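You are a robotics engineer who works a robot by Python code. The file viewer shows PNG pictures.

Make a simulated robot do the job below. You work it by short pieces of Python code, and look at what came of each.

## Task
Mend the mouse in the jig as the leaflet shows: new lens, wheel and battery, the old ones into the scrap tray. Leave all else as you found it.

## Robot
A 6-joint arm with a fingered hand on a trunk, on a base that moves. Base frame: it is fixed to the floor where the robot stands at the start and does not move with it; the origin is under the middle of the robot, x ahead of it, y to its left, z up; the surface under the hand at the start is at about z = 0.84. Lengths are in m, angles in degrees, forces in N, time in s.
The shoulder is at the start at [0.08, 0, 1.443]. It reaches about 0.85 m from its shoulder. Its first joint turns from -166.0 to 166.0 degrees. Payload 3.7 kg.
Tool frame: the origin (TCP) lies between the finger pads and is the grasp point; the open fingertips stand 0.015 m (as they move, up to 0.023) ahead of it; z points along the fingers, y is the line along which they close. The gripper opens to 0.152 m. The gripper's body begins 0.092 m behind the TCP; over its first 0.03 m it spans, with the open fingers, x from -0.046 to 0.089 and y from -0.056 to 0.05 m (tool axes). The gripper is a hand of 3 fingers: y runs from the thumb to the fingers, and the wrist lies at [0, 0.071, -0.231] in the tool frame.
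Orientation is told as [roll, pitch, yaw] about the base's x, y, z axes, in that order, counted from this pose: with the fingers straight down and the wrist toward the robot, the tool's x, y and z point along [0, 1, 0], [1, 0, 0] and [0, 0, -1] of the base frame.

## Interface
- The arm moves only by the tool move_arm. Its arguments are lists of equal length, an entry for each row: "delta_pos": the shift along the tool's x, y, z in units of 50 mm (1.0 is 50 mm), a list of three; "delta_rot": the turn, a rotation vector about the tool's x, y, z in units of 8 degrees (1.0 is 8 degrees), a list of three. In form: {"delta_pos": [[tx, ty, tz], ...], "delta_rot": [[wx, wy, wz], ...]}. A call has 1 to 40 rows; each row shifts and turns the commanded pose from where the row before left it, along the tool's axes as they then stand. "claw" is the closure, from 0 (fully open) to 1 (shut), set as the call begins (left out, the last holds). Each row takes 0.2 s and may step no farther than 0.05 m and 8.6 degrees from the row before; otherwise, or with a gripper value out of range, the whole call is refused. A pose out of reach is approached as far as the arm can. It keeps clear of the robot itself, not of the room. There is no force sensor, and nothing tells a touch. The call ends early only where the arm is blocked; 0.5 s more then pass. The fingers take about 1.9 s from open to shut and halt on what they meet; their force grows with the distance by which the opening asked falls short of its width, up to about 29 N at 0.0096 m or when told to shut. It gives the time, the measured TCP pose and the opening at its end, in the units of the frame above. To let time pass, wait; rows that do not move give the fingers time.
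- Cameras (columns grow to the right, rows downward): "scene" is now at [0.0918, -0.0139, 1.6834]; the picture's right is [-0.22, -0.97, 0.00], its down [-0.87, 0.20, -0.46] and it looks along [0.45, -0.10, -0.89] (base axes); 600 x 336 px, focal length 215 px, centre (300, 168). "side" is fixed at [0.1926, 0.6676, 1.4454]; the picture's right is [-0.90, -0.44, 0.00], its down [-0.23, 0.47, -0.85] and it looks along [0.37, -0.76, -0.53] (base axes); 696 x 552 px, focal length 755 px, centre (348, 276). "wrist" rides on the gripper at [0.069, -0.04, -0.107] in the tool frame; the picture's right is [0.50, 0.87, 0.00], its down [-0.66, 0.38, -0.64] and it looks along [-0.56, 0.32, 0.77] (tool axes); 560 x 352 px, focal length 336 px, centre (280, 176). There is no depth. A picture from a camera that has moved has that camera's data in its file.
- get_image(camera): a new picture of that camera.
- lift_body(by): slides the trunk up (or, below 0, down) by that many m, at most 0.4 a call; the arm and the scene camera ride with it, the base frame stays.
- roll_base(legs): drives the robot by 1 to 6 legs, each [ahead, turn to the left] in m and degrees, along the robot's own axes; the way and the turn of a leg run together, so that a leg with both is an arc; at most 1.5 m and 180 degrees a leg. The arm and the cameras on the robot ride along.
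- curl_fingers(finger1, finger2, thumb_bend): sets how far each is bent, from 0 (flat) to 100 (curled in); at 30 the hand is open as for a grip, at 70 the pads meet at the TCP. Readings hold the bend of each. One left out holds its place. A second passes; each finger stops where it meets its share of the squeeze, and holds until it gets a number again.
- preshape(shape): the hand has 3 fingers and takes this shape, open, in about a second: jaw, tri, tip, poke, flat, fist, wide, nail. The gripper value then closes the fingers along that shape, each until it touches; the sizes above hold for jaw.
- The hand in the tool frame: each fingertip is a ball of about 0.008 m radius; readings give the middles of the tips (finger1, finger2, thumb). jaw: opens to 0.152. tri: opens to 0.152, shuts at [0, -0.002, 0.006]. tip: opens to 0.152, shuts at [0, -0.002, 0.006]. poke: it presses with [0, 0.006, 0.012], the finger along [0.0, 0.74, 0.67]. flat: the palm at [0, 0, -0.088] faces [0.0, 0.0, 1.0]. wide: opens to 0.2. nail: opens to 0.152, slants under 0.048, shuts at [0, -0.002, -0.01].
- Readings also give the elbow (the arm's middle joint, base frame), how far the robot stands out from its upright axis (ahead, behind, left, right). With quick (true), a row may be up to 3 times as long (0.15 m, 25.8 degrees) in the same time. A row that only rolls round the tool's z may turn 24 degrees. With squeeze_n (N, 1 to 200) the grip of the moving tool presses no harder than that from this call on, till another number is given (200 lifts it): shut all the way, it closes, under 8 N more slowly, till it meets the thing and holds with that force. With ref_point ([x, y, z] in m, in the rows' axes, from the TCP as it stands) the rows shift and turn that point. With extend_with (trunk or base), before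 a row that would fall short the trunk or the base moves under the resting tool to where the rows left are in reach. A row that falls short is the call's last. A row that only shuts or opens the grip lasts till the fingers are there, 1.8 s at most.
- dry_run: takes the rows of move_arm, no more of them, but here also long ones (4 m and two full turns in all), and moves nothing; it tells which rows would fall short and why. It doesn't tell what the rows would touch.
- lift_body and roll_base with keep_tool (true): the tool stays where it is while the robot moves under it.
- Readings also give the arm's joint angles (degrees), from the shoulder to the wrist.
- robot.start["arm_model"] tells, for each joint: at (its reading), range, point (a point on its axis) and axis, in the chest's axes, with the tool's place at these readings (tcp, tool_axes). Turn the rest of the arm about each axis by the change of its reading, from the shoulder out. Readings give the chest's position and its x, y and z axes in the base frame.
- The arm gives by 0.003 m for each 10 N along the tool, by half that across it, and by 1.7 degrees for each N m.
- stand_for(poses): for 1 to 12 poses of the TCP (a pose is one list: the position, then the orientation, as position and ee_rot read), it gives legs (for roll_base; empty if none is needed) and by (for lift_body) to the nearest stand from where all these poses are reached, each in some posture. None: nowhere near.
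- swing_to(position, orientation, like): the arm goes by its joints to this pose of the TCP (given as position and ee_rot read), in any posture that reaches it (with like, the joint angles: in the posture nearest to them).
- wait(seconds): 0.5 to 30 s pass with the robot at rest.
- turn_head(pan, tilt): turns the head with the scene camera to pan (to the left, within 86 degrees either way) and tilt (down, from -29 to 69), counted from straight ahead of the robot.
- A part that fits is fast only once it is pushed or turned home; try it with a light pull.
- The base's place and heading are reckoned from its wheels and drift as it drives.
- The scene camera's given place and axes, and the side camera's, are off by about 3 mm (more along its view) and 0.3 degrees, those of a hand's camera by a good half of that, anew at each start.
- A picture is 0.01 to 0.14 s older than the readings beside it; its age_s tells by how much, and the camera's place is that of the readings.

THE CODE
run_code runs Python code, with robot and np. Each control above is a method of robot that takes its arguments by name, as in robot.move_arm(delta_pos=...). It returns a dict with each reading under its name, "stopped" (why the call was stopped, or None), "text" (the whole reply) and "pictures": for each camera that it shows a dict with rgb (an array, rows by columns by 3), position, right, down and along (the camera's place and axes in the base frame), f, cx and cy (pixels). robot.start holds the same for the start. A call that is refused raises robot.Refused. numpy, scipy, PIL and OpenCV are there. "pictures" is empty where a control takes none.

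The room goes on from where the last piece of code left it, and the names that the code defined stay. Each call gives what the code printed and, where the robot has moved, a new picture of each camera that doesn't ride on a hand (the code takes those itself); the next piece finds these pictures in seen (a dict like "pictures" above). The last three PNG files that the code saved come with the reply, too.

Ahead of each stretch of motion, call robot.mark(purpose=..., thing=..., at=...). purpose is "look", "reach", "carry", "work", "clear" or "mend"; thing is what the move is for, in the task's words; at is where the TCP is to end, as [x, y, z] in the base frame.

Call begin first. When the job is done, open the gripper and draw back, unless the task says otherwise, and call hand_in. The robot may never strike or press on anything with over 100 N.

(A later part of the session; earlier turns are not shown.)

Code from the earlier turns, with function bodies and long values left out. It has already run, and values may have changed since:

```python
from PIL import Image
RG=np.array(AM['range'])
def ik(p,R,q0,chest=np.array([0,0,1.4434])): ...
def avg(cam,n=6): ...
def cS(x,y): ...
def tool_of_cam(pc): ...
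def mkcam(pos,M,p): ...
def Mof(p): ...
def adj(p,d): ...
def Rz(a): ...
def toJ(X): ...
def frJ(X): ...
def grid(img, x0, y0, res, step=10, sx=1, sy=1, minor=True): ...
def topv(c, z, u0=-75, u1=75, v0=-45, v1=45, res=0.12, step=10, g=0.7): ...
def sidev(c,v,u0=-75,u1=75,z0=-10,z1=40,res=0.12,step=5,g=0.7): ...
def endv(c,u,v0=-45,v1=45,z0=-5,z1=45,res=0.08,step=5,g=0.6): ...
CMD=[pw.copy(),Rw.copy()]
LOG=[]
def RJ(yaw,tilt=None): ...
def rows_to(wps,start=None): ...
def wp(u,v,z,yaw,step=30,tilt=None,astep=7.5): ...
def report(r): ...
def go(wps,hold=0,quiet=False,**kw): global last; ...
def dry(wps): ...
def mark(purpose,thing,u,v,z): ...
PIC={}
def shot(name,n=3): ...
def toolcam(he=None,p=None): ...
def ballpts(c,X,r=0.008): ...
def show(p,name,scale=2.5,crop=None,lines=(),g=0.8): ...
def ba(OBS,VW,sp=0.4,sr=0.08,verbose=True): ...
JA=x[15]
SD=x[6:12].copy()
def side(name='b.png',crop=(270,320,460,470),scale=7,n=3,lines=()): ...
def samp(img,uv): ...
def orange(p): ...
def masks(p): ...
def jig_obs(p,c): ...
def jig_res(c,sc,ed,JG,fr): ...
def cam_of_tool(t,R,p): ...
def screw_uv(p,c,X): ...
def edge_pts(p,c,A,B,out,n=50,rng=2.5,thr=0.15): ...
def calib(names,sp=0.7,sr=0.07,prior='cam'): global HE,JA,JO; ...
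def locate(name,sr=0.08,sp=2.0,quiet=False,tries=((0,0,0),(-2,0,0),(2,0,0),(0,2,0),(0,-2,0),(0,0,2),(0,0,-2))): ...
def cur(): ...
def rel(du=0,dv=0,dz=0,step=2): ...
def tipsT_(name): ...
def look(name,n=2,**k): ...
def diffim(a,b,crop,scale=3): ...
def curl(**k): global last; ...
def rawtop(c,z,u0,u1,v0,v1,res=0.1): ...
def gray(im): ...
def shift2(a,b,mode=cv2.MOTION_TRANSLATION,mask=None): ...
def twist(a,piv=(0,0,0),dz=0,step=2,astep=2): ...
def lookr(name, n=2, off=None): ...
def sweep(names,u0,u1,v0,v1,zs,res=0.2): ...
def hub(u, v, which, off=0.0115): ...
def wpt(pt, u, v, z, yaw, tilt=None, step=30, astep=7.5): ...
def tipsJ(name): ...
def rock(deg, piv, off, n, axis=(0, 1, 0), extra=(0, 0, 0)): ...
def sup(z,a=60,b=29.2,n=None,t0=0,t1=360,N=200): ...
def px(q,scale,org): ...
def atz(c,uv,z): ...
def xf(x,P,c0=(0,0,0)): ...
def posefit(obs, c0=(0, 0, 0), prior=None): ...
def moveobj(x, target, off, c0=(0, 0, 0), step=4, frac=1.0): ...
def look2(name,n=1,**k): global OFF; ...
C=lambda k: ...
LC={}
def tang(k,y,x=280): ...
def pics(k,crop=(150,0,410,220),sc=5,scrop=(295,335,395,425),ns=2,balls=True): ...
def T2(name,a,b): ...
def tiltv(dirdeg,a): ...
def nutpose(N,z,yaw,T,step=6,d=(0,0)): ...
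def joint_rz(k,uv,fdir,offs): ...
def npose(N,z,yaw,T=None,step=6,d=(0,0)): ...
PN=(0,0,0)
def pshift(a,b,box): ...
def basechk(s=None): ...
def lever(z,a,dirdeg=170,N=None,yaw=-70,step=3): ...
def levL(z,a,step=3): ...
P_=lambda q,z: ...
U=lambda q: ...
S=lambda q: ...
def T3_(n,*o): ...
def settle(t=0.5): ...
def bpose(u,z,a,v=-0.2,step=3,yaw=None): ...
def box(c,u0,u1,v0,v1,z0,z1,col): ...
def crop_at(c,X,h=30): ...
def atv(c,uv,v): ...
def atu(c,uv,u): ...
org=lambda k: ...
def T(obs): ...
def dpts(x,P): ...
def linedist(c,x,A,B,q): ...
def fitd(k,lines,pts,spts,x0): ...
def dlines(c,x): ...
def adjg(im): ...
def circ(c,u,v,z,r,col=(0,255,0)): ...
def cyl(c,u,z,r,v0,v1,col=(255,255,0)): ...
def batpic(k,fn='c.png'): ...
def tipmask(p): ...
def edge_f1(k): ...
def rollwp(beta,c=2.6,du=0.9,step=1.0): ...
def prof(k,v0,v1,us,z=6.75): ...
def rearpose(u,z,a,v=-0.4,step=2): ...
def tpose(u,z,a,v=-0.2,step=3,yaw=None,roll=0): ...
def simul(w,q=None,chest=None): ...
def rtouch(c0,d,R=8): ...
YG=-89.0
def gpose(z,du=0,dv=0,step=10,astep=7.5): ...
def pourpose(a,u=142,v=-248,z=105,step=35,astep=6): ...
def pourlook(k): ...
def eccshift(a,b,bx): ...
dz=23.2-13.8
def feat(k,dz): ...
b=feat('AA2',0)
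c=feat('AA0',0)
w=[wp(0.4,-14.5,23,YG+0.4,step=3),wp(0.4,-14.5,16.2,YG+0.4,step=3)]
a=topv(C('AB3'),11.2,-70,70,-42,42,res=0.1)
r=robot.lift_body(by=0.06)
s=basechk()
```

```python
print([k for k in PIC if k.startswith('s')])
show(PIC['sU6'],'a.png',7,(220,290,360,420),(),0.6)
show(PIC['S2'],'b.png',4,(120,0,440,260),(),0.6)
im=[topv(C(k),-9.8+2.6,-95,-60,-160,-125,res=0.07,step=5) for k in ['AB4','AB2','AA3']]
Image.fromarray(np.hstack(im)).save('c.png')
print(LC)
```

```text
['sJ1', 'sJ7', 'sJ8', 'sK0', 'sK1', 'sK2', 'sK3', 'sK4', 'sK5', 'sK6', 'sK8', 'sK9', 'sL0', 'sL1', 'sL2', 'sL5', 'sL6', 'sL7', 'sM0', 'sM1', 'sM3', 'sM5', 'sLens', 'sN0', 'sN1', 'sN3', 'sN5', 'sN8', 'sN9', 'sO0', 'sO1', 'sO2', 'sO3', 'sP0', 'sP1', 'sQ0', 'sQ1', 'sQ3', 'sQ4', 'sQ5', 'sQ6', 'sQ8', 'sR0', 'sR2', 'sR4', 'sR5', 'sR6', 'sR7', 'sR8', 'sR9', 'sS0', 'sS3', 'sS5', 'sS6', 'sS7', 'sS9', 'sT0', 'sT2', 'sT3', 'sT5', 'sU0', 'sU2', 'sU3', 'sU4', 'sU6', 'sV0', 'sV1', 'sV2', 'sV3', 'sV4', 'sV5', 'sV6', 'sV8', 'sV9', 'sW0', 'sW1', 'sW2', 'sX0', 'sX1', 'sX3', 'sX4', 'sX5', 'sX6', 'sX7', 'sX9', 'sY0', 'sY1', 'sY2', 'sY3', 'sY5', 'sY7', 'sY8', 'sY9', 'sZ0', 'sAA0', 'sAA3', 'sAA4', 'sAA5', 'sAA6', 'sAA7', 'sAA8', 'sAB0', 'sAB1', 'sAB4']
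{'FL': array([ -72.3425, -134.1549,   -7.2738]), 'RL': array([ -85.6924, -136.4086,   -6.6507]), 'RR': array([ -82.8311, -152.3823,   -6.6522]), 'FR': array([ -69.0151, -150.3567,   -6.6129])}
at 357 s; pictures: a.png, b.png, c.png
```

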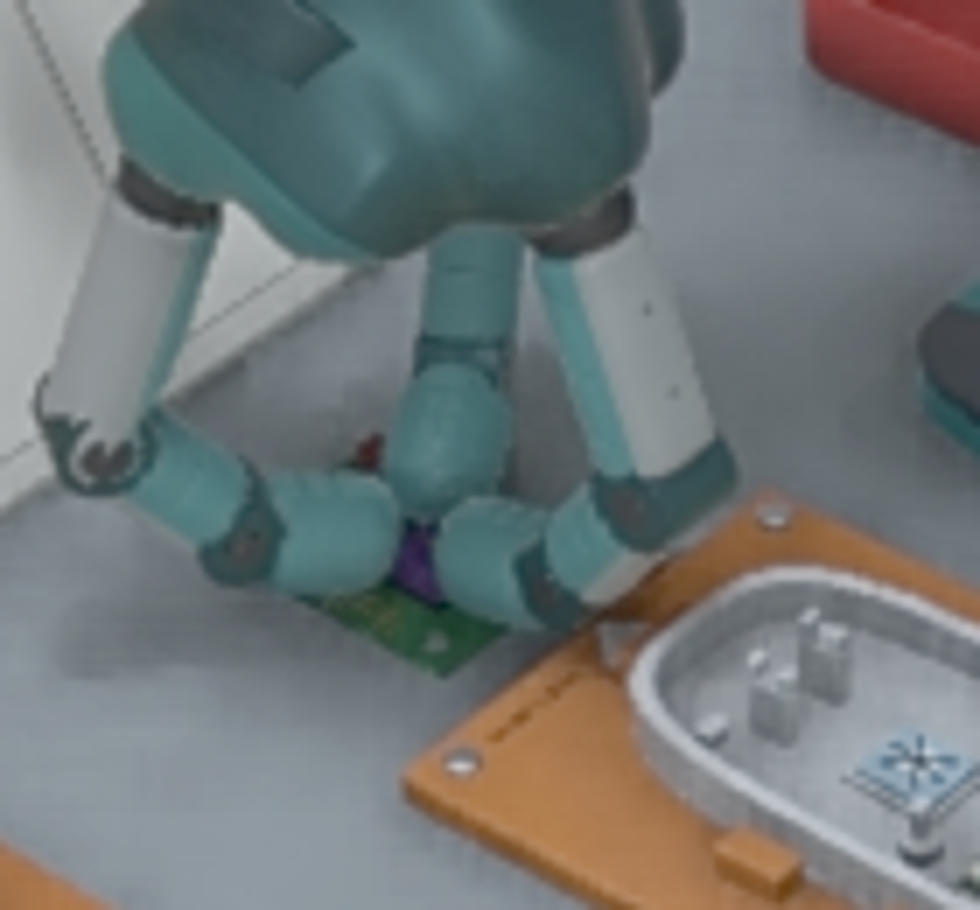

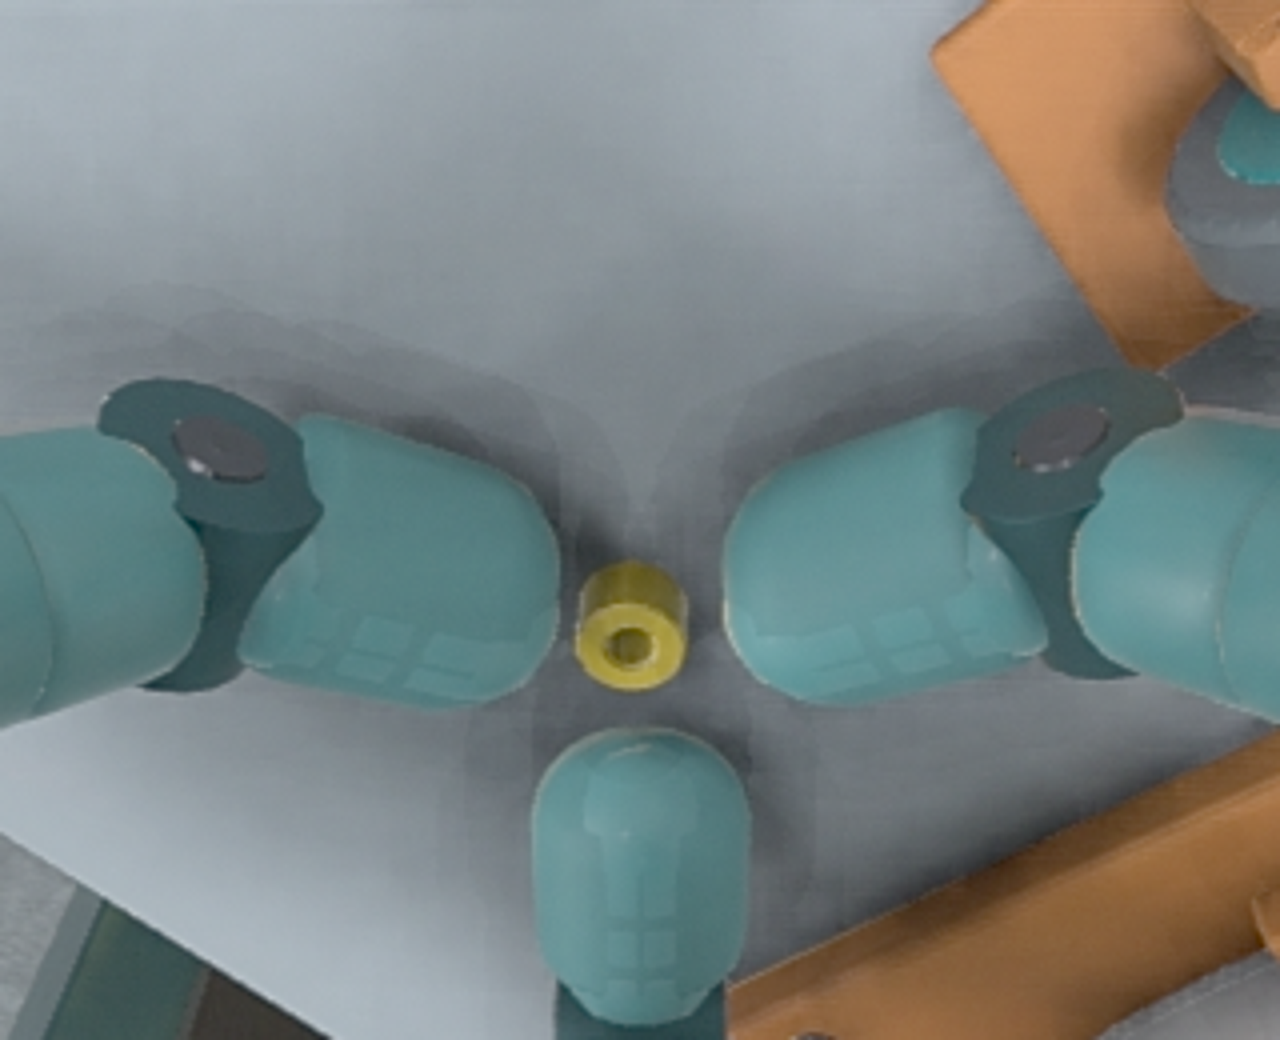

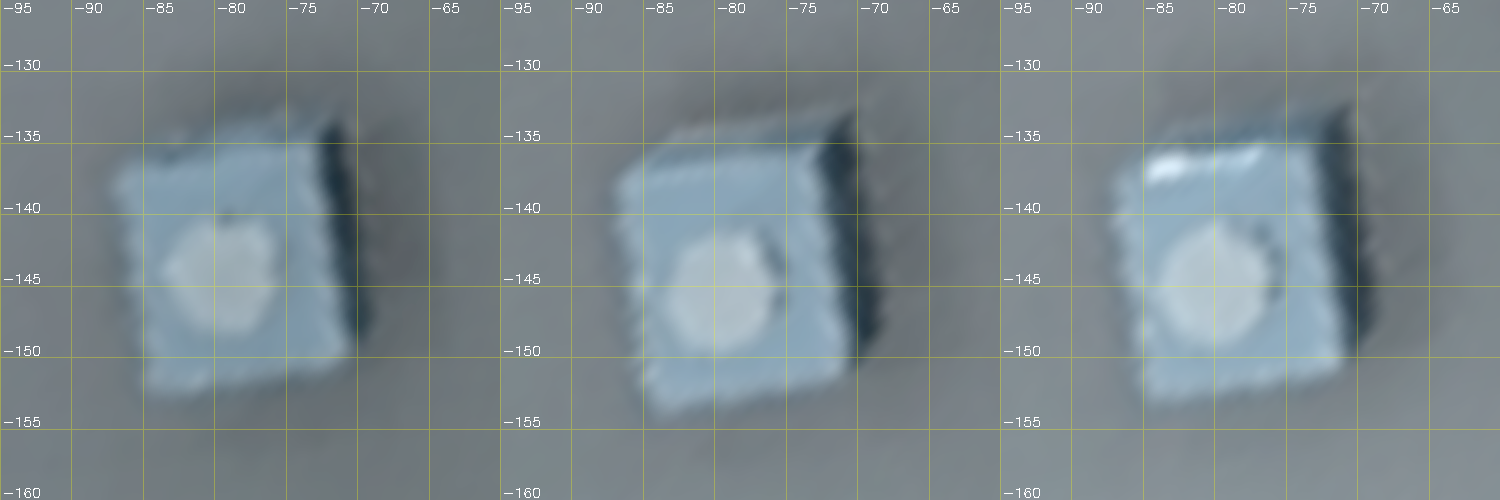

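```python
q0=np.array(LOG[-1][2]['joint angles'])
def scan(u,v,z,ch,yaws,dx=0,dy=0):
    out={}
    for seq in (sorted([y for y in yaws if y>=-90]),sorted([y for y in yaws if y<-90],reverse=True)):
        q=q0.copy()
        for y in seq:
            q,e=ik(frJ([u,v,z]),RJ(y),q,np.array([dx,dy,ch]));out[y]=(q.copy(),e)
    return out
for ch in [1.422,1.4434,1.5,1.55,1.6]:
    for nm,(u,v,z) in dict(lens=(-77.5,-143.3,-11),lensup=(-77.5,-143.3,30),pocket=(9.5,0,15)).items():
        o=scan(u,v,z,ch,list(range(-220,11,10)))
        ok=[y for y in sorted(o) if o[y][1]<0.02]
        print(ch,nm,min(ok),max(ok),'q@-20',o[-20][0].round(0)[[3,4,5,6]],'q@min',o[min(ok)][0].round(0)[[3,4,5,6]])
r=robot.stand_for(poses=[frJ([-77.5,-143.3,-11]).tolist()+[0,0,JA-20],frJ([9.5,0,15]).tolist()+[0,0,JA-120]]);print(r['text'])
```

```text
1.422 lens -170 -70 q@-20 [  80.   12. -115.   22.] q@min [107.  11. -57. 163.]
1.422 lensup -170 -90 q@-20 [  96.   13. -115.   25.] q@min [115.  10. -65. 165.]
1.422 pocket -150 -40 q@-20 [  48.   24. -115.   39.] q@min [ 92.   9. -60. 166.]
1.4434 lens -170 -60 q@-20 [  71.   12. -115.   20.] q@min [102.  11. -52. 162.]
1.4434 lensup -170 -80 q@-20 [  88.   13. -115.   23.] q@min [111.  10. -61. 164.]
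1.4434 pocket -150 0 q@-20 [  47.   23. -113.   37.] q@min [ 88.  10. -56. 165.]
1.5 lens -170 10 q@-20 [  57.   11. -111.   16.] q@min [ 87.  14. -40. 158.]
1.5 lensup -170 -50 q@-20 [  66.   12. -115.   19.] q@min [ 98.  12. -49. 161.]
1.5 pocket -150 -40 q@-20 [ 14.  21. -90.  28.] q@min [ 73.  12. -43. 162.]
1.55 lens -170 10 q@-20 [ 24.  10. -90.  12.] q@min [ 71.  19. -28. 152.]
1.55 lensup -170 10 q@-20 [  53.   10. -108.   15.] q@min [ 85.  15. -38. 157.]
1.55 pocket -150 -90 q@-20 [ 14.  21. -81.  26.] q@min [ 55.  16. -30. 157.]
1.6 lens -220 -110 q@-20 [ 14.  10. -75.  10.] q@min [ 44. 123.  36.  93.]
1.6 lensup -170 -40 q@-20 [ 14.  10. -83.  11.] q@min [ 68.  21. -26. 150.]
Traceback (most recent call last):
  File "code232", line 13, in <module>
    print(ch,nm,min(ok),max(ok),'q@-20',o[-20][0].round(0)[[3,4,5,6]],'q@min',o[min(ok)][0].round(0)[[3,4,5,6]])
                ~~~^^^^
ValueError: min() iterable argument is empty
at 357 s; pictures: none, as the robot has not moved
```

```python
def P6(u,v,z,y): return frJ([u,v,z]).tolist()+[0,0,JA+y]
for ps in ([P6(-77.5,-143.3,-11,-20),P6(9.5,0,15,-120)],[P6(-77.5,-143.3,-11,-80),P6(9.5,0,8,0),P6(9.5,0,30,0)],[P6(-77.5,-143.3,60,0)]):
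    r=robot.stand_for(poses=ps);print(r['text'])
for ch in [1.4434,1.46,1.47,1.48,1.49]:
    for nm,(u,v,z) in dict(lens=(-77.5,-143.3,-11),lensup=(-77.5,-143.3,50),pocket=(9.5,0,8),pocketup=(9.5,0,50)).items():
        o=scan(u,v,z,ch,list(range(-170,11,10)))
        ok=[y for y in sorted(o) if o[y][1]<0.02]
        print(ch,nm,ok[0],ok[-1],len(ok),'q@0',o[0][0].round(0)[[3,4,5,6]],'q@-80',o[-80][0].round(0)[[3,4,5,6]])
```

```text
legs: [[0.3, 0.0], [0.0, -15.0]]
by: 0.0
legs: None
by: None
legs: [[0.0, 21.8], [0.4039, 0.0], [0.0, -21.8]]
by: 0.0
1.4434 lens -170 -60 12 q@0 [  67.   -1. -115.   -1.] q@-80 [  86.   38. -105.   72.]
1.4434 lensup -170 -80 10 q@0 [  95.   -1. -115.   -1.] q@-80 [  99.   41. -115.   81.]
1.4434 pocket -150 10 17 q@0 [  37.   12. -112.   18.] q@-80 [ 69.  40. -89.  89.]
1.4434 pocketup -150 -50 11 q@0 [  28.   12. -115.   18.] q@-80 [ 79.  40. -96.  95.]
1.46 lens -170 -50 13 q@0 [  62.   -0. -115.   -1.] q@-80 [  82.   37. -102.   69.]
1.46 lensup -170 -80 10 q@0 [  89.   -1. -115.   -1.] q@-80 [  96.   40. -112.   78.]
1.46 pocket -150 10 17 q@0 [  23.   11. -104.   16.] q@-80 [ 64.  40. -86.  86.]
1.46 pocketup -150 -30 13 q@0 [  35.   12. -115.   18.] q@-80 [ 76.  40. -93.  92.]
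1.47 lens -170 -50 13 q@0 [  61.   -0. -115.   -1.] q@-80 [  79.   37. -100.   68.]
1.47 lensup -170 -80 10 q@0 [  84.   -1. -115.   -1.] q@-80 [  94.   39. -111.   77.]
1.47 pocket -150 -20 14 q@0 [ 14.  11. -97.  15.] q@-80 [ 61.  40. -84.  84.]
1.47 pocketup -150 -20 14 q@0 [  38.   12. -115.   18.] q@-80 [ 73.  40. -91.  91.]
1.48 lens -170 -40 14 q@0 [  60.   -0. -115.   -1.] q@-80 [ 76.  37. -98.  66.]
1.48 lensup -170 -70 11 q@0 [  80.   -1. -115.   -1.] q@-80 [  92.   39. -109.   75.]
1.48 pocket -150 -30 13 q@0 [ 14.  11. -95.  14.] q@-80 [ 58.  41. -82.  83.]
1.48 pocketup -150 10 17 q@0 [  40.   12. -114.   18.] q@-80 [ 71.  40. -90.  90.]
1.49 lens -170 10 19 q@0 [  59.   -0. -115.   -1.] q@-80 [ 73.  36. -96.  65.]
1.49 lensup -170 -70 11 q@0 [  74.   -1. -115.   -1.] q@-80 [  89.   38. -107.   74.]
1.49 pocket -150 -40 12 q@0 [ 14.  11. -93.  14.] q@-80 [ 54.  41. -79.  81.]
1.49 pocketup -150 10 17 q@0 [  34.   12. -111.   17.] q@-80 [ 68.  40. -88.  88.]
at 357 s; pictures: scene, side
```

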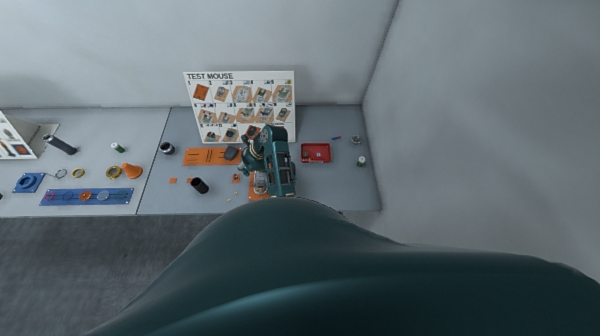

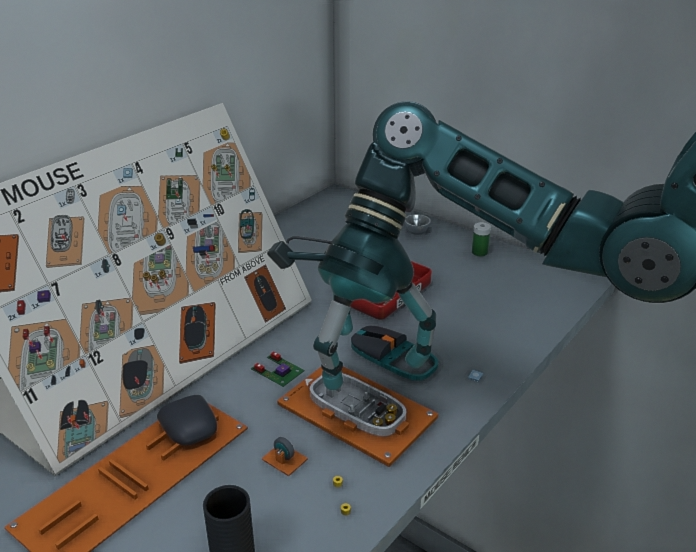

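```python
RG0=RG.copy();RG[5,0]=-140
for y in [0,-5,-10,-20,-40,-60]:
    row=[]
    for z in [5,10,15,20,25,30,40]:
        q,e=ik(frJ([9.5,0,z]),RJ(y),np.array([0,50,0,40,15,-112,20.]),np.array([-0.0004,-0.0004,1.4434]));row.append((round(q[3]),round(q[5],1),round(e,2)))
    print(y,row)
RG[:]=RG0
print([ (round(l[2]['joint angles'][5],1)) for l in LOG if 'joint angles' in l[2] and l[2]['joint angles'][5]<-112])
```

```text
0 [(34, np.float64(-111.0), np.float64(0.0)), (37, np.float64(-113.1), np.float64(0.0)), (40, np.float64(-114.9), np.float64(0.0)), (42, np.float64(-116.6), np.float64(0.0)), (45, np.float64(-118.2), np.float64(0.0)), (47, np.float64(-119.7), np.float64(0.0)), (50, np.float64(-122.5), np.float64(0.0))]
-5 [(36, np.float64(-110.9), np.float64(0.0)), (39, np.float64(-112.8), np.float64(0.0)), (41, np.float64(-114.5), np.float64(0.0)), (44, np.float64(-116.2), np.float64(0.0)), (46, np.float64(-117.7), np.float64(0.0)), (48, np.float64(-119.1), np.float64(0.0)), (51, np.float64(-121.9), np.float64(0.0))]
-10 [(38, np.float64(-110.6), np.float64(0.0)), (41, np.float64(-112.4), np.float64(0.0)), (43, np.float64(-114.1), np.float64(0.0)), (45, np.float64(-115.6), np.float64(0.0)), (47, np.float64(-117.1), np.float64(0.0)), (49, np.float64(-118.5), np.float64(0.0)), (52, np.float64(-121.1), np.float64(0.0))]
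-20 [(42, np.float64(-109.6), np.float64(0.0)), (44, np.float64(-111.2), np.float64(0.0)), (46, np.float64(-112.6), np.float64(0.0)), (48, np.float64(-114.0), np.float64(0.0)), (50, np.float64(-115.4), np.float64(0.0)), (52, np.float64(-116.6), np.float64(0.0)), (55, np.float64(-119.1), np.float64(0.0))]
-40 [(51, np.float64(-105.2), np.float64(0.0)), (53, np.float64(-106.5), np.float64(0.0)), (55, np.float64(-107.6), np.float64(0.0)), (56, np.float64(-108.8), np.float64(0.0)), (58, np.float64(-109.9), np.float64(0.0)), (59, np.float64(-110.9), np.float64(0.0)), (62, np.float64(-113.0), np.float64(0.0))]
-60 [(60, np.float64(-97.8), np.float64(0.0)), (62, np.float64(-98.9), np.float64(0.0)), (63, np.float64(-99.8), np.float64(0.0)), (64, np.float64(-100.8), np.float64(0.0)), (66, np.float64(-101.8), np.float64(0.0)), (67, np.float64(-102.7), np.float64(0.0)), (70, np.float64(-104.5), np.float64(0.0))]
[-112.5, -112.5, -112.5, -113.9, -112.2, -112.3, -114.1, -114.3, -113.9, -112.1, -113.3, -114.3, -114.0, -113.3, -113.5, -112.8, -113.0, -112.9, -112.8, -112.9, -112.8, -112.8, -112.8, -112.4, -113.8, -112.2, -115.0, -115.0, -115.0, -115.1, -115.1]
at 357 s; pictures: none, as the robot has not moved
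```

```python
def logr(r):
    global last
    last=r;LOG.append((CMD[0].copy(),CMD[1].copy(),{a:v for a,v in r.items() if a!='pictures'}));report(r);return r
def lift(by):
    z0=LOG[-1][2]['chest position'][2]
    r=robot.lift_body(by=by);CMD[0]=CMD[0]+np.array([0,0,by]);print(r['text'][:200]);return logr(r)
print(PN)
mark('reach','new lens',-77.5,-144,-11.5)
lift(0.021)
logr(robot.preshape(shape='nail'))
r=LOG[-1][2];OF=toJ(r['position'])-toJ(CMD[0])+np.array([-1.0,0.4,-0.3]);print(OF)
w=[wp(-45-OF[0],-90-OF[1],50-OF[2],-89,step=40),wp(-77.5-OF[0],-144-OF[1],18-OF[2],-82,step=35),wp(-77.5-OF[0],-144-OF[1],-2-OF[2],-80,step=12)]
dry(w)
```

```text
(0, 0, 0)
clock: 357.9
position: [0.4756, 0.0479, 0.945]
ee_rot: [0.4, 0.2, -100.4]
grip_width: 0.0925
shape: tip
bend: [45.0, 45.0, 46.0]
fingertips: [[0.0483, 0.0285, 0.0061], [-0.0484, 0.0276, 0.0063], [-0.0
t 357.9 stop None | cmdJ [  0.4 -14.5  96.9] measJ [  1.1 -12.   95. ] rot err [ 0.2 -0.4 -0.1] 
  grip 0.0925 tip bend [45.0, 45.0, 46.0] tip r [56.1 55.7 55.6] tip z [6.1 6.3 5.8] 
  q [3.4, 15.2, 0.0, 93.8, 40.4, -99.8, 107.4] chest [0.0004, 0.0002, 1.4428]
t 358.8 stop None | cmdJ [  0.4 -14.5  96.9] measJ [  1.1 -12.   95.3] rot err [ 0.2 -0.4 -0.1] 
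  grip 0.1457 nail bend [30.0, 30.0, 32.0] tip r [83.6 83.4 84.1] tip z [6.1 4.9 6. ] 
  q [3.4, 15.2, 0.0, 93.8, 40.4, -99.8, 107.5] chest [0.0002, 0.0002, 1.4429]
[-0.3381  2.9126 -1.9414]
8 rows: every row is in reach
fingertips at the last pose, as now bent (base frame): [[0.444, -0.11, 0.841], [0.299, -0.106, 0.84], [0.376, 0.019, 0.841]]
at 359 s; pictures: scene, side
```

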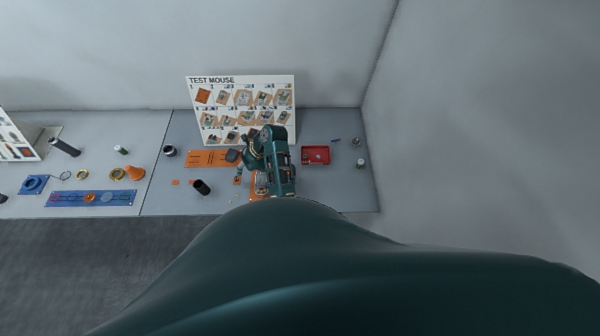

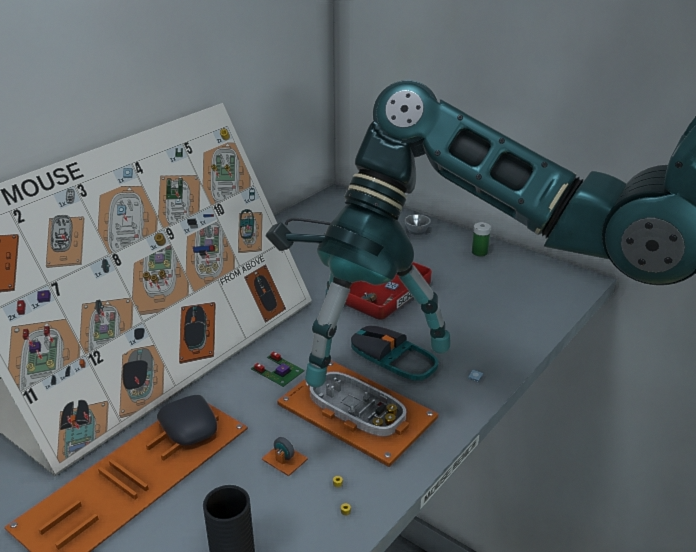

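```python
w=[wp(-45-OF[0],-90-OF[1],52-OF[2],-89,step=28),wp(-77.5-OF[0],-144-OF[1],18-OF[2],-82,step=20),wp(-77.5-OF[0],-144-OF[1],-2-OF[2],-80,step=11)]
go(w,hold=1,claw=0.85,squeeze_n=5)
p=lookr('AC0',3)
print(toJ(p['tool'][0]).round(2),tipsJ('AC0').round(1).tolist())
show(p,'a.png',4,(120,20,440,300),(),0.6)
Image.fromarray(topv(C('AC0'),-6.8,-100,-55,-166,-121,res=0.05,step=5)).save('b.png')
s=adj(avg('side',2),SD);PIC['sAC0']=s;show(s,'c.png',7,(410,310,550,430),(),0.6)
```

```text
t 361.5 stop None | cmdJ [ -77.2 -146.9   -0.1] measJ [ -77.1 -144.1   -3.3] rot err [ 0.3 -0.1 -0.1] 
  grip 0.0249 nail bend [71.0, 72.0, 55.0] tip r [18.2 17.3 20.7] tip z [-11.2 -10.9 -10.8] 
  q [25.5, 3.9, 0.0, 87.9, 38.2, -106.3, 72.5] chest [0.0002, 0.0001, 1.4429]
AC0 cam TCP [ -77.6 -144.8   -2.7] read [ -77.1 -144.1   -3.3] cmd [ -77.2 -146.9   -0.1]
[ -77.85 -144.24   -3.17] [[-60.9, -150.9, 8.0], [-91.1, -155.3, 7.7], [-81.5, -123.9, 7.6]]
at 362 s; pictures: scene, side, a.png, b.png, c.png
```

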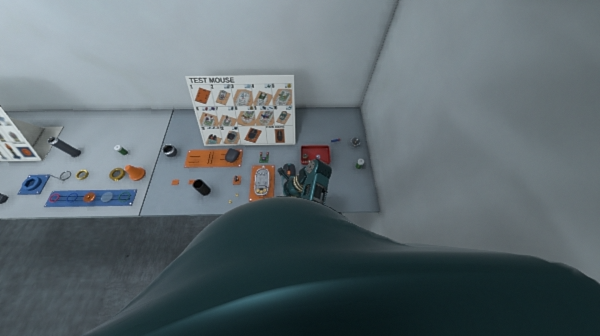

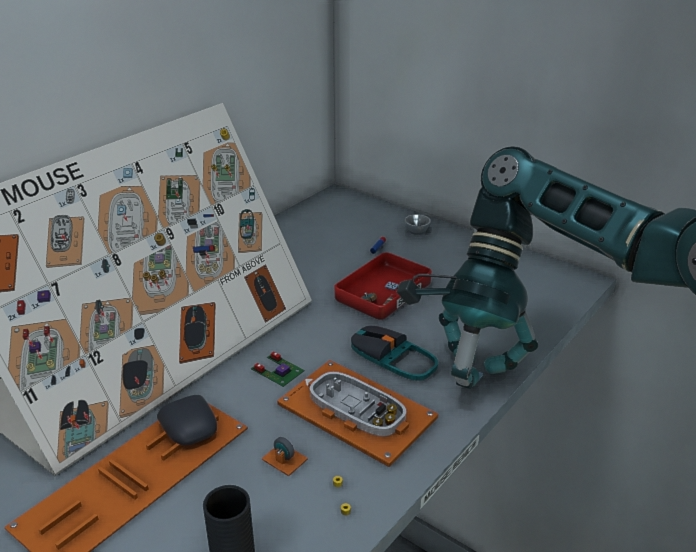

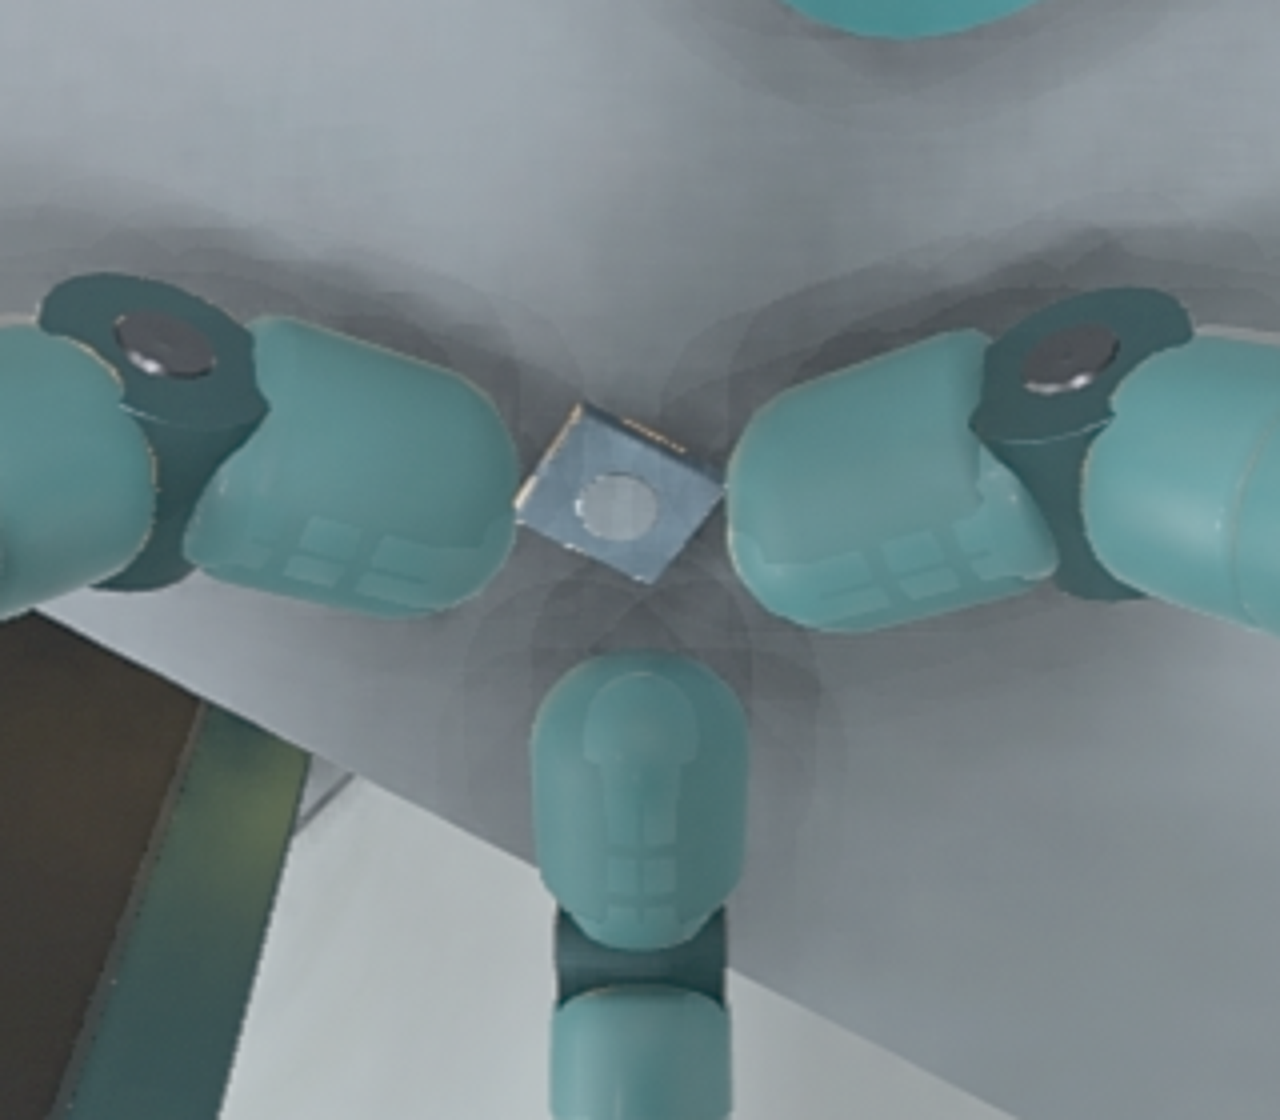

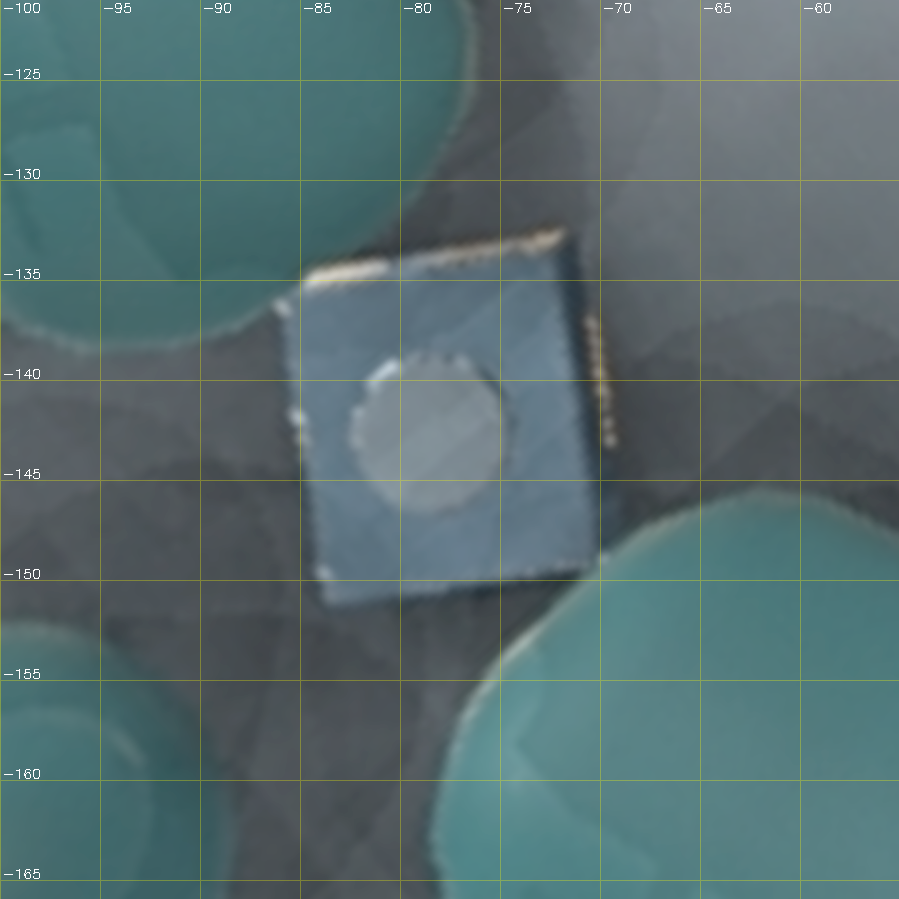

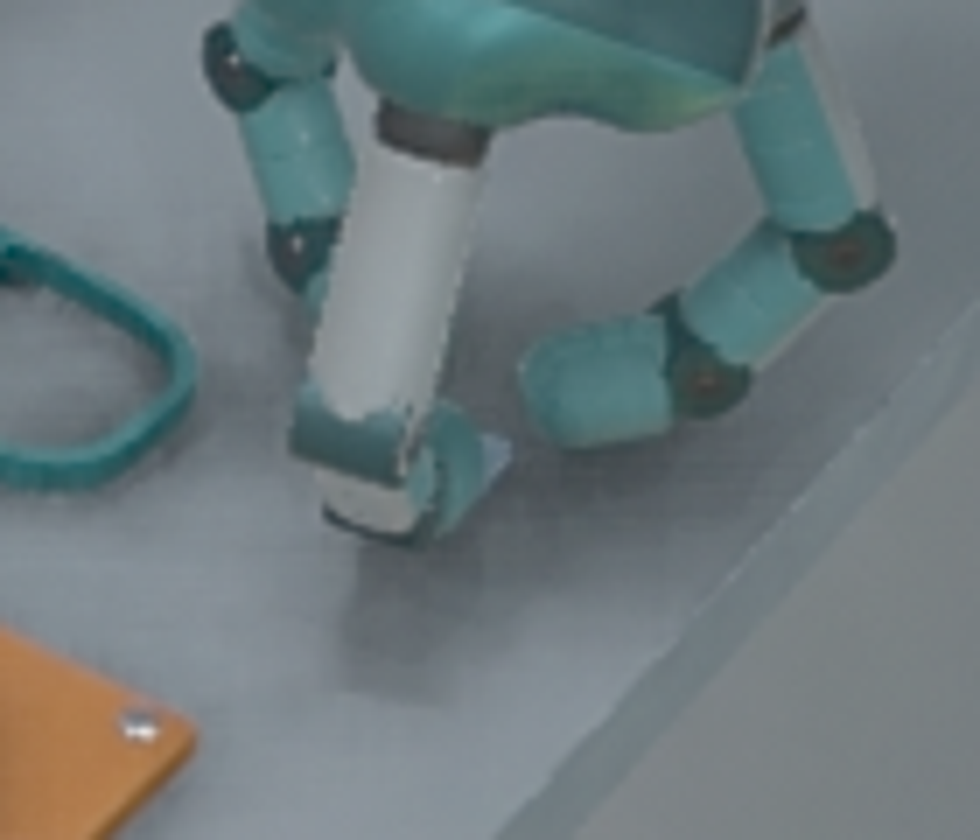

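```python
for l in LOG:
    r=l[2]
    if r.get('shape')=='nail' and r['grip_width']<0.03:
        f=np.array(r['fingertips'])*1e3
        print(round(r['clock'],1),round(r['grip_width']*1e3,1),np.hypot(f[:,0],f[:,1]).round(1),f[:,2].round(1),toJ(r['position']).round(1),toJ(l[0]).round(1))
```

```text
166.4 24.2 [16.  17.3 21.3] [-11.8 -11.2 -11.3] [36.1 -2.9 42.3] [35.6 -3.6 43. ]
200.6 18.1 [17.9 17.1 17.8] [ -9.4 -10.2  -9. ] [ -0.2 -17.2  20.2] [  0.5 -16.9  20.6]
201.8 18.1 [17.9 17.1 17.8] [ -9.4 -10.2  -9. ] [ -0.7 -14.1  12.3] [ -0.9 -14.6  12.5]
202.3 18.1 [17.9 17.1 17.8] [ -9.4 -10.2  -9. ] [ -2.  -13.8   9.8] [ -0.9 -14.6  10.5]
202.9 18.1 [17.9 17.1 17.8] [ -9.4 -10.2  -9. ] [ -0.5 -14.3  10.3] [ -0.9 -14.6   9. ]
204.3 4.7 [10.5 12.  11.1] [-10.5  -9.9 -10. ] [ -0.4 -14.6  10. ] [ -0.9 -14.6   9. ]
204.8 4.3 [10.5  9.8 11.1] [-10.5 -10.4 -10. ] [ -1.4 -14.5  12.4] [ -0.9 -14.6  12.5]
205.9 4.7 [10.5  9.8 11.1] [-10.5 -10.4 -10. ] [ -0.3 -14.2  10.1] [ -0.9 -14.6   7.8]
206.7 4.4 [ 9.2 12.2 11.1] [-10.6  -8.9 -10. ] [  0.5 -14.5  10.8] [ -0.9 -14.6   6.8]
213.7 5.1 [ 9.1 12.2 11.1] [-10.2  -8.9 -10. ] [  0.8 -14.   10.5] [ -0.9 -14.6   5.8]
217.2 4.7 [10.5 10.2 10.6] [ -9.3  -9.6 -11.7] [ -2.  -16.3  15.7] [ -0.9 -14.6  15. ]
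219.5 4.7 [10.5 10.2 10.6] [ -9.3  -9.6 -11.7] [-50.1 100.9   2.3] [-50. 100.   2.]
220.6 5.3 [ 9.5 10.2 10.6] [-10.2  -9.6 -11.7] [-50.9  99.5  -7.6] [-50.  100.   -8.3]
222.0 18.7 [17.4 16.9 17.1] [-10.7  -9.8  -9.5] [-51.8 100.2  -7.6] [-50.  100.   -8.3]
224.1 18.7 [17.4 18.9 17.1] [-10.7 -10.1  -9.5] [-1.7 14.3 20.4] [-1.6 13.7 19.5]
225.2 18.7 [17.4 18.9 17.1] [-10.7 -10.1  -9.5] [-0.9 13.4  9.6] [-1.8 14.   9.1]
226.5 3.7 [10.  11.6 10.2] [-10.3  -9.5  -9.7] [-2.2 14.8 10.3] [-1.8 14.   9.1]
228.2 4.4 [ 9.8 11.6 10.1] [-10.4  -9.5  -9. ] [ 0.4 14.7 12.4] [-1.8 14.   6. ]
230.3 3.3 [10.5 10.4  8.8] [ -9.2 -11.   -9.8] [-1.7 14.4 20.6] [-1.8 14.  20. ]
232.3 0.0 [9.6 8.  7. ] [-8.8 -9.8 -9.3] [-81.1 126.2  -4.8] [-80. 126.  -3.]
233.0 0.0 [9.6 8.  7. ] [-8.8 -9.8 -9.3] [-79.8 127.3  -8.5] [-80.  126.   -8.3]
235.1 18.3 [18.6 17.3 17.9] [ -9.5  -9.9 -10.2] [-2.  15.4 20.2] [-1.8 14.  20.5]
236.1 18.3 [18.6 17.3 17.9] [ -9.5  -9.9 -10.2] [-1.3 15.3  8.6] [-1.5 13.7  8.9]
237.4 3.3 [ 9.4 13.5 10.2] [-10.7  -9.2  -9.1] [-1.9 14.6 10.4] [-1.5 13.7  8.9]
238.3 3.8 [10.1 11.6  9.2] [-10.5  -9.2 -10.4] [-0.8 15.9 16.3] [-1.5 13.7 16.4]
239.5 4.0 [10.1 11.2  9.2] [-10.5  -9.9 -10.4] [-1.8 14.2  8.8] [-1.5 13.7  8.8]
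241.2 4.0 [10.1 11.2 10.4] [-10.5  -9.9 -10.3] [-0.8 14.2 11.5] [-1.3 13.2  6.2]
246.7 3.0 [10.1 11.2  9. ] [-10.5  -9.9 -10.9] [-0.4 14.2 19.1] [-1.3 13.3 18. ]
248.8 3.2 [10.1 11.2  9. ] [-10.5  -9.9 -10.9] [-80.  127.9  -3.5] [-80. 126.  -3.]
249.7 3.6 [10.1 11.2  9. ] [-10.5  -9.9 -10.9] [-80.4 126.4  -7.4] [-80.  126.   -8.3]
251.1 19.0 [17.1 17.8 18. ] [ -9.4  -9.8 -10. ] [-80.3 127.2  -7.5] [-80.  126.   -8.3]
251.7 19.0 [17.1 17.8 18. ] [ -9.4  -9.8 -10. ] [-80.4 127.    6. ] [-80. 126.   6.]
253.8 22.9 [19.4 20.4 20.2] [-10.  -10.7  -9.6] [13.6 -2.2 25.8] [12.6 -1.1 24.6]
255.1 22.9 [19.4 20.4 20.2] [-10.  -10.7  -9.6] [14.   0.7 10.2] [13.6 -0.4 10.1]
256.4 9.8 [13.3 15.4 12.2] [ -9.2  -9.5 -10.1] [13.7  0.5 10.7] [13.6 -0.4 10.1]
257.2 9.7 [12.6 15.4 12.2] [ -9.5  -9.5 -10.1] [14.5 -1.  13.9] [13.6 -0.4 13.6]
258.3 9.8 [12.6 14.8 12.2] [ -9.5  -9.5 -10.1] [12.9 -0.2 29.3] [13.6 -0.4 28.6]
260.4 9.1 [12.6 14.8 12.2] [ -9.5  -9.5 -10.1] [121.8   0.8   0.4] [121.   0.   0.]
261.6 9.1 [12.6 14.8 12.2] [ -9.5  -9.5 -10.1] [119.6   0.8  -5. ] [121.    0.   -5.4]
262.9 22.2 [19.6 19.5 20. ] [-10.1  -9.1  -9.9] [121.9   0.5  -4.7] [121.    0.   -5.4]
265.6 22.4 [19.6 19.5 20. ] [-10.1  -9.1  -9.9] [-20.6  -0.9  25. ] [-20.5  -0.3  25.5]
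267.1 28.6 [23.5 23.5 21.7] [-10.1  -9.6 -10. ] [-22.5  -0.2   8.7] [-20.9  -0.2   8.5]
267.5 28.6 [23.5 23.5 21.7] [-10.1  -9.6 -10. ] [-21.6  -0.3   8.7] [-20.2   0.1   7.5]
269.0 13.2 [ 9.  17.5 16.1] [-10.   -9.4 -10.9] [-21.5  -0.4   8.6] [-20.2   0.1   7.5]
270.1 0.1 [ 5.7 10.3  8.2] [-8.6 -8.7 -8.7] [-20.9  -0.4   9.9] [-20.2   0.1   7.5]
271.2 24.8 [20.9 19.8 20.9] [-10.1 -10.1 -10.5] [-21.   -0.8  10.9] [-20.1  -0.2  11.7]
272.5 25.3 [20.9 21.3 20.9] [-10.1 -10.3 -10.5] [-22.   -1.2   5.7] [-21.5  -0.2   6. ]
273.3 25.1 [21.2 21.3 20.9] [ -8.8 -10.3 -10.5] [-21.8  -1.3   5.7] [-20.9   0.1   5.6]
274.9 14.5 [13.3 16.2 16.2] [-10.1  -9.1  -9.6] [-22.7  -0.3   5.8] [-20.9   0.1   5.6]
275.8 15.2 [14.4 15.8 16.9] [-12.1  -9.7 -10.6] [-22.6  -0.1   5.7] [-20.9   0.1   5.6]
276.8 15.3 [14.4 15.8 16.9] [-12.1  -9.7 -10.6] [-22.5  -0.1   5.2] [-18.9   0.4   5.2]
277.4 14.9 [13.8 16.3 16.9] [-10.5  -8.6 -10.6] [-22.5  -0.1   5.5] [-21.9   0.1   5.8]
278.4 24.8 [20.2 20.5 21.2] [ -9.7 -10.  -10.1] [-21.2  -0.1   9.7] [-20.    0.    8.5]
279.7 11.6 [ 6.6 16.  16.9] [-10.3 -10.3 -10.4] [-21.1  -0.2   9.6] [-20.    0.    8.5]
280.4 7.2 [ 4.3 12.9 13.2] [-12.2 -10.4 -10.9] [-21.   -0.2   9.6] [-20.    0.    8.5]
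281.5 24.2 [21.  21.  20.4] [-10.7  -9.7  -9.6] [-21.2   0.2  10.4] [-20.2  -0.2   9.7]
282.6 24.3 [21.  21.  20.4] [-10.7  -9.7  -9.6] [-21.2   0.2   6.2] [-21.6   0.2   5.5]
283.8 15.2 [16.5 16.4 15.9] [-9.5 -9.8 -9.9] [-23.1  -0.5   6.3] [-21.6   0.2   5.5]
284.4 15.2 [16.5 16.4 15.9] [-9.5 -9.8 -9.9] [-23.1  -0.5   6.3] [-21.6   0.2   5.5]
285.1 14.6 [11.6 16.4 15.9] [-13.1  -9.8  -9.9] [-22.9  -0.7   6.8] [-21.5   0.2   5.9]
285.6 14.2 [11.6 16.4 15.9] [-11.9  -9.8  -9.9] [-22.2   1.4   6.2] [-21.5   0.2   5.9]
287.1 13.8 [11.6 15.1 15.9] [-11.9 -10.2  -9.9] [-21.3   0.4   9.2] [-22.1   0.2   8.9]
288.6 13.9 [11.6 15.1 15.9] [-11.9 -10.2  -9.9] [-22.7  -0.6  17.9] [-22.1   0.2  17.9]
289.5 13.9 [11.6 15.1 15.9] [-11.9 -10.2  -9.9] [-22.5   0.   12.9] [-22.3   0.2  12.8]
290.8 13.9 [11.6 15.1 15.9] [-11.9 -10.2  -9.9] [-23.1  -1.    7. ] [-22.6  -0.1   8. ]
292.3 13.7 [11.6 15.1 15.9] [-11.9 -10.2  -9.9] [-22.6   0.4   5.9] [-22.5  -0.1   5. ]
294.6 23.3 [20.1 19.9 19.6] [-9.4 -9.6 -9.5] [-17.7   1.9  31.1] [-18.7  -0.2  33.5]
361.5 24.9 [18.2 17.3 20.7] [-11.2 -10.9 -10.8] [ -77.1 -144.1   -3.3] [ -77.2 -146.9   -0.1]
at 362 s; pictures: none, as the robot has not moved
```

```python
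mark('reach','new lens',-77.8,-144.3,-11.7)
go([wp(-77.4,-146.9,-6,-82,step=4),wp(-77.4,-146.9,-8.6,-82,step=2)],hold=1)
p=lookr('AC1',2)
print(toJ(p['tool'][0]).round(2),tipsJ('AC1').round(1).tolist())
show(p,'a.png',4,(120,20,440,300),(),0.6)
Image.fromarray(topv(C('AC1'),-7.4,-100,-55,-166,-121,res=0.05,step=5)).save('b.png')
s=adj(avg('side',2),SD);PIC['sAC1']=s;show(s,'c.png',7,(410,310,550,430),(),0.6)
```

```text
t 362.6 stop None | cmdJ [ -77.4 -146.9   -8.6] measJ [ -75.7 -144.5  -11.3] rot err [ 0.3 -0.2 -0.1] 
  grip 0.0235 nail bend [70.0, 70.0, 56.0] tip r [20.1 19.3 19.5] tip z [-10.5 -10.1 -10.1] 
  q [25.6, 3.7, 0.0, 86.3, 38.2, -103.7, 72.9] chest [0.0002, 0.0001, 1.4429]
AC1 cam TCP [ -77.9 -143.3  -12.9] read [ -75.7 -144.5  -11.3] cmd [ -77.4 -146.9   -8.6]
[ -77.3  -143.66  -12.29] [[-58.6, -150.9, -1.8], [-92.6, -155.4, -2.2], [-80.4, -124.4, -2.2]]
at 363 s; pictures: scene, side, a.png, b.png, c.png
```

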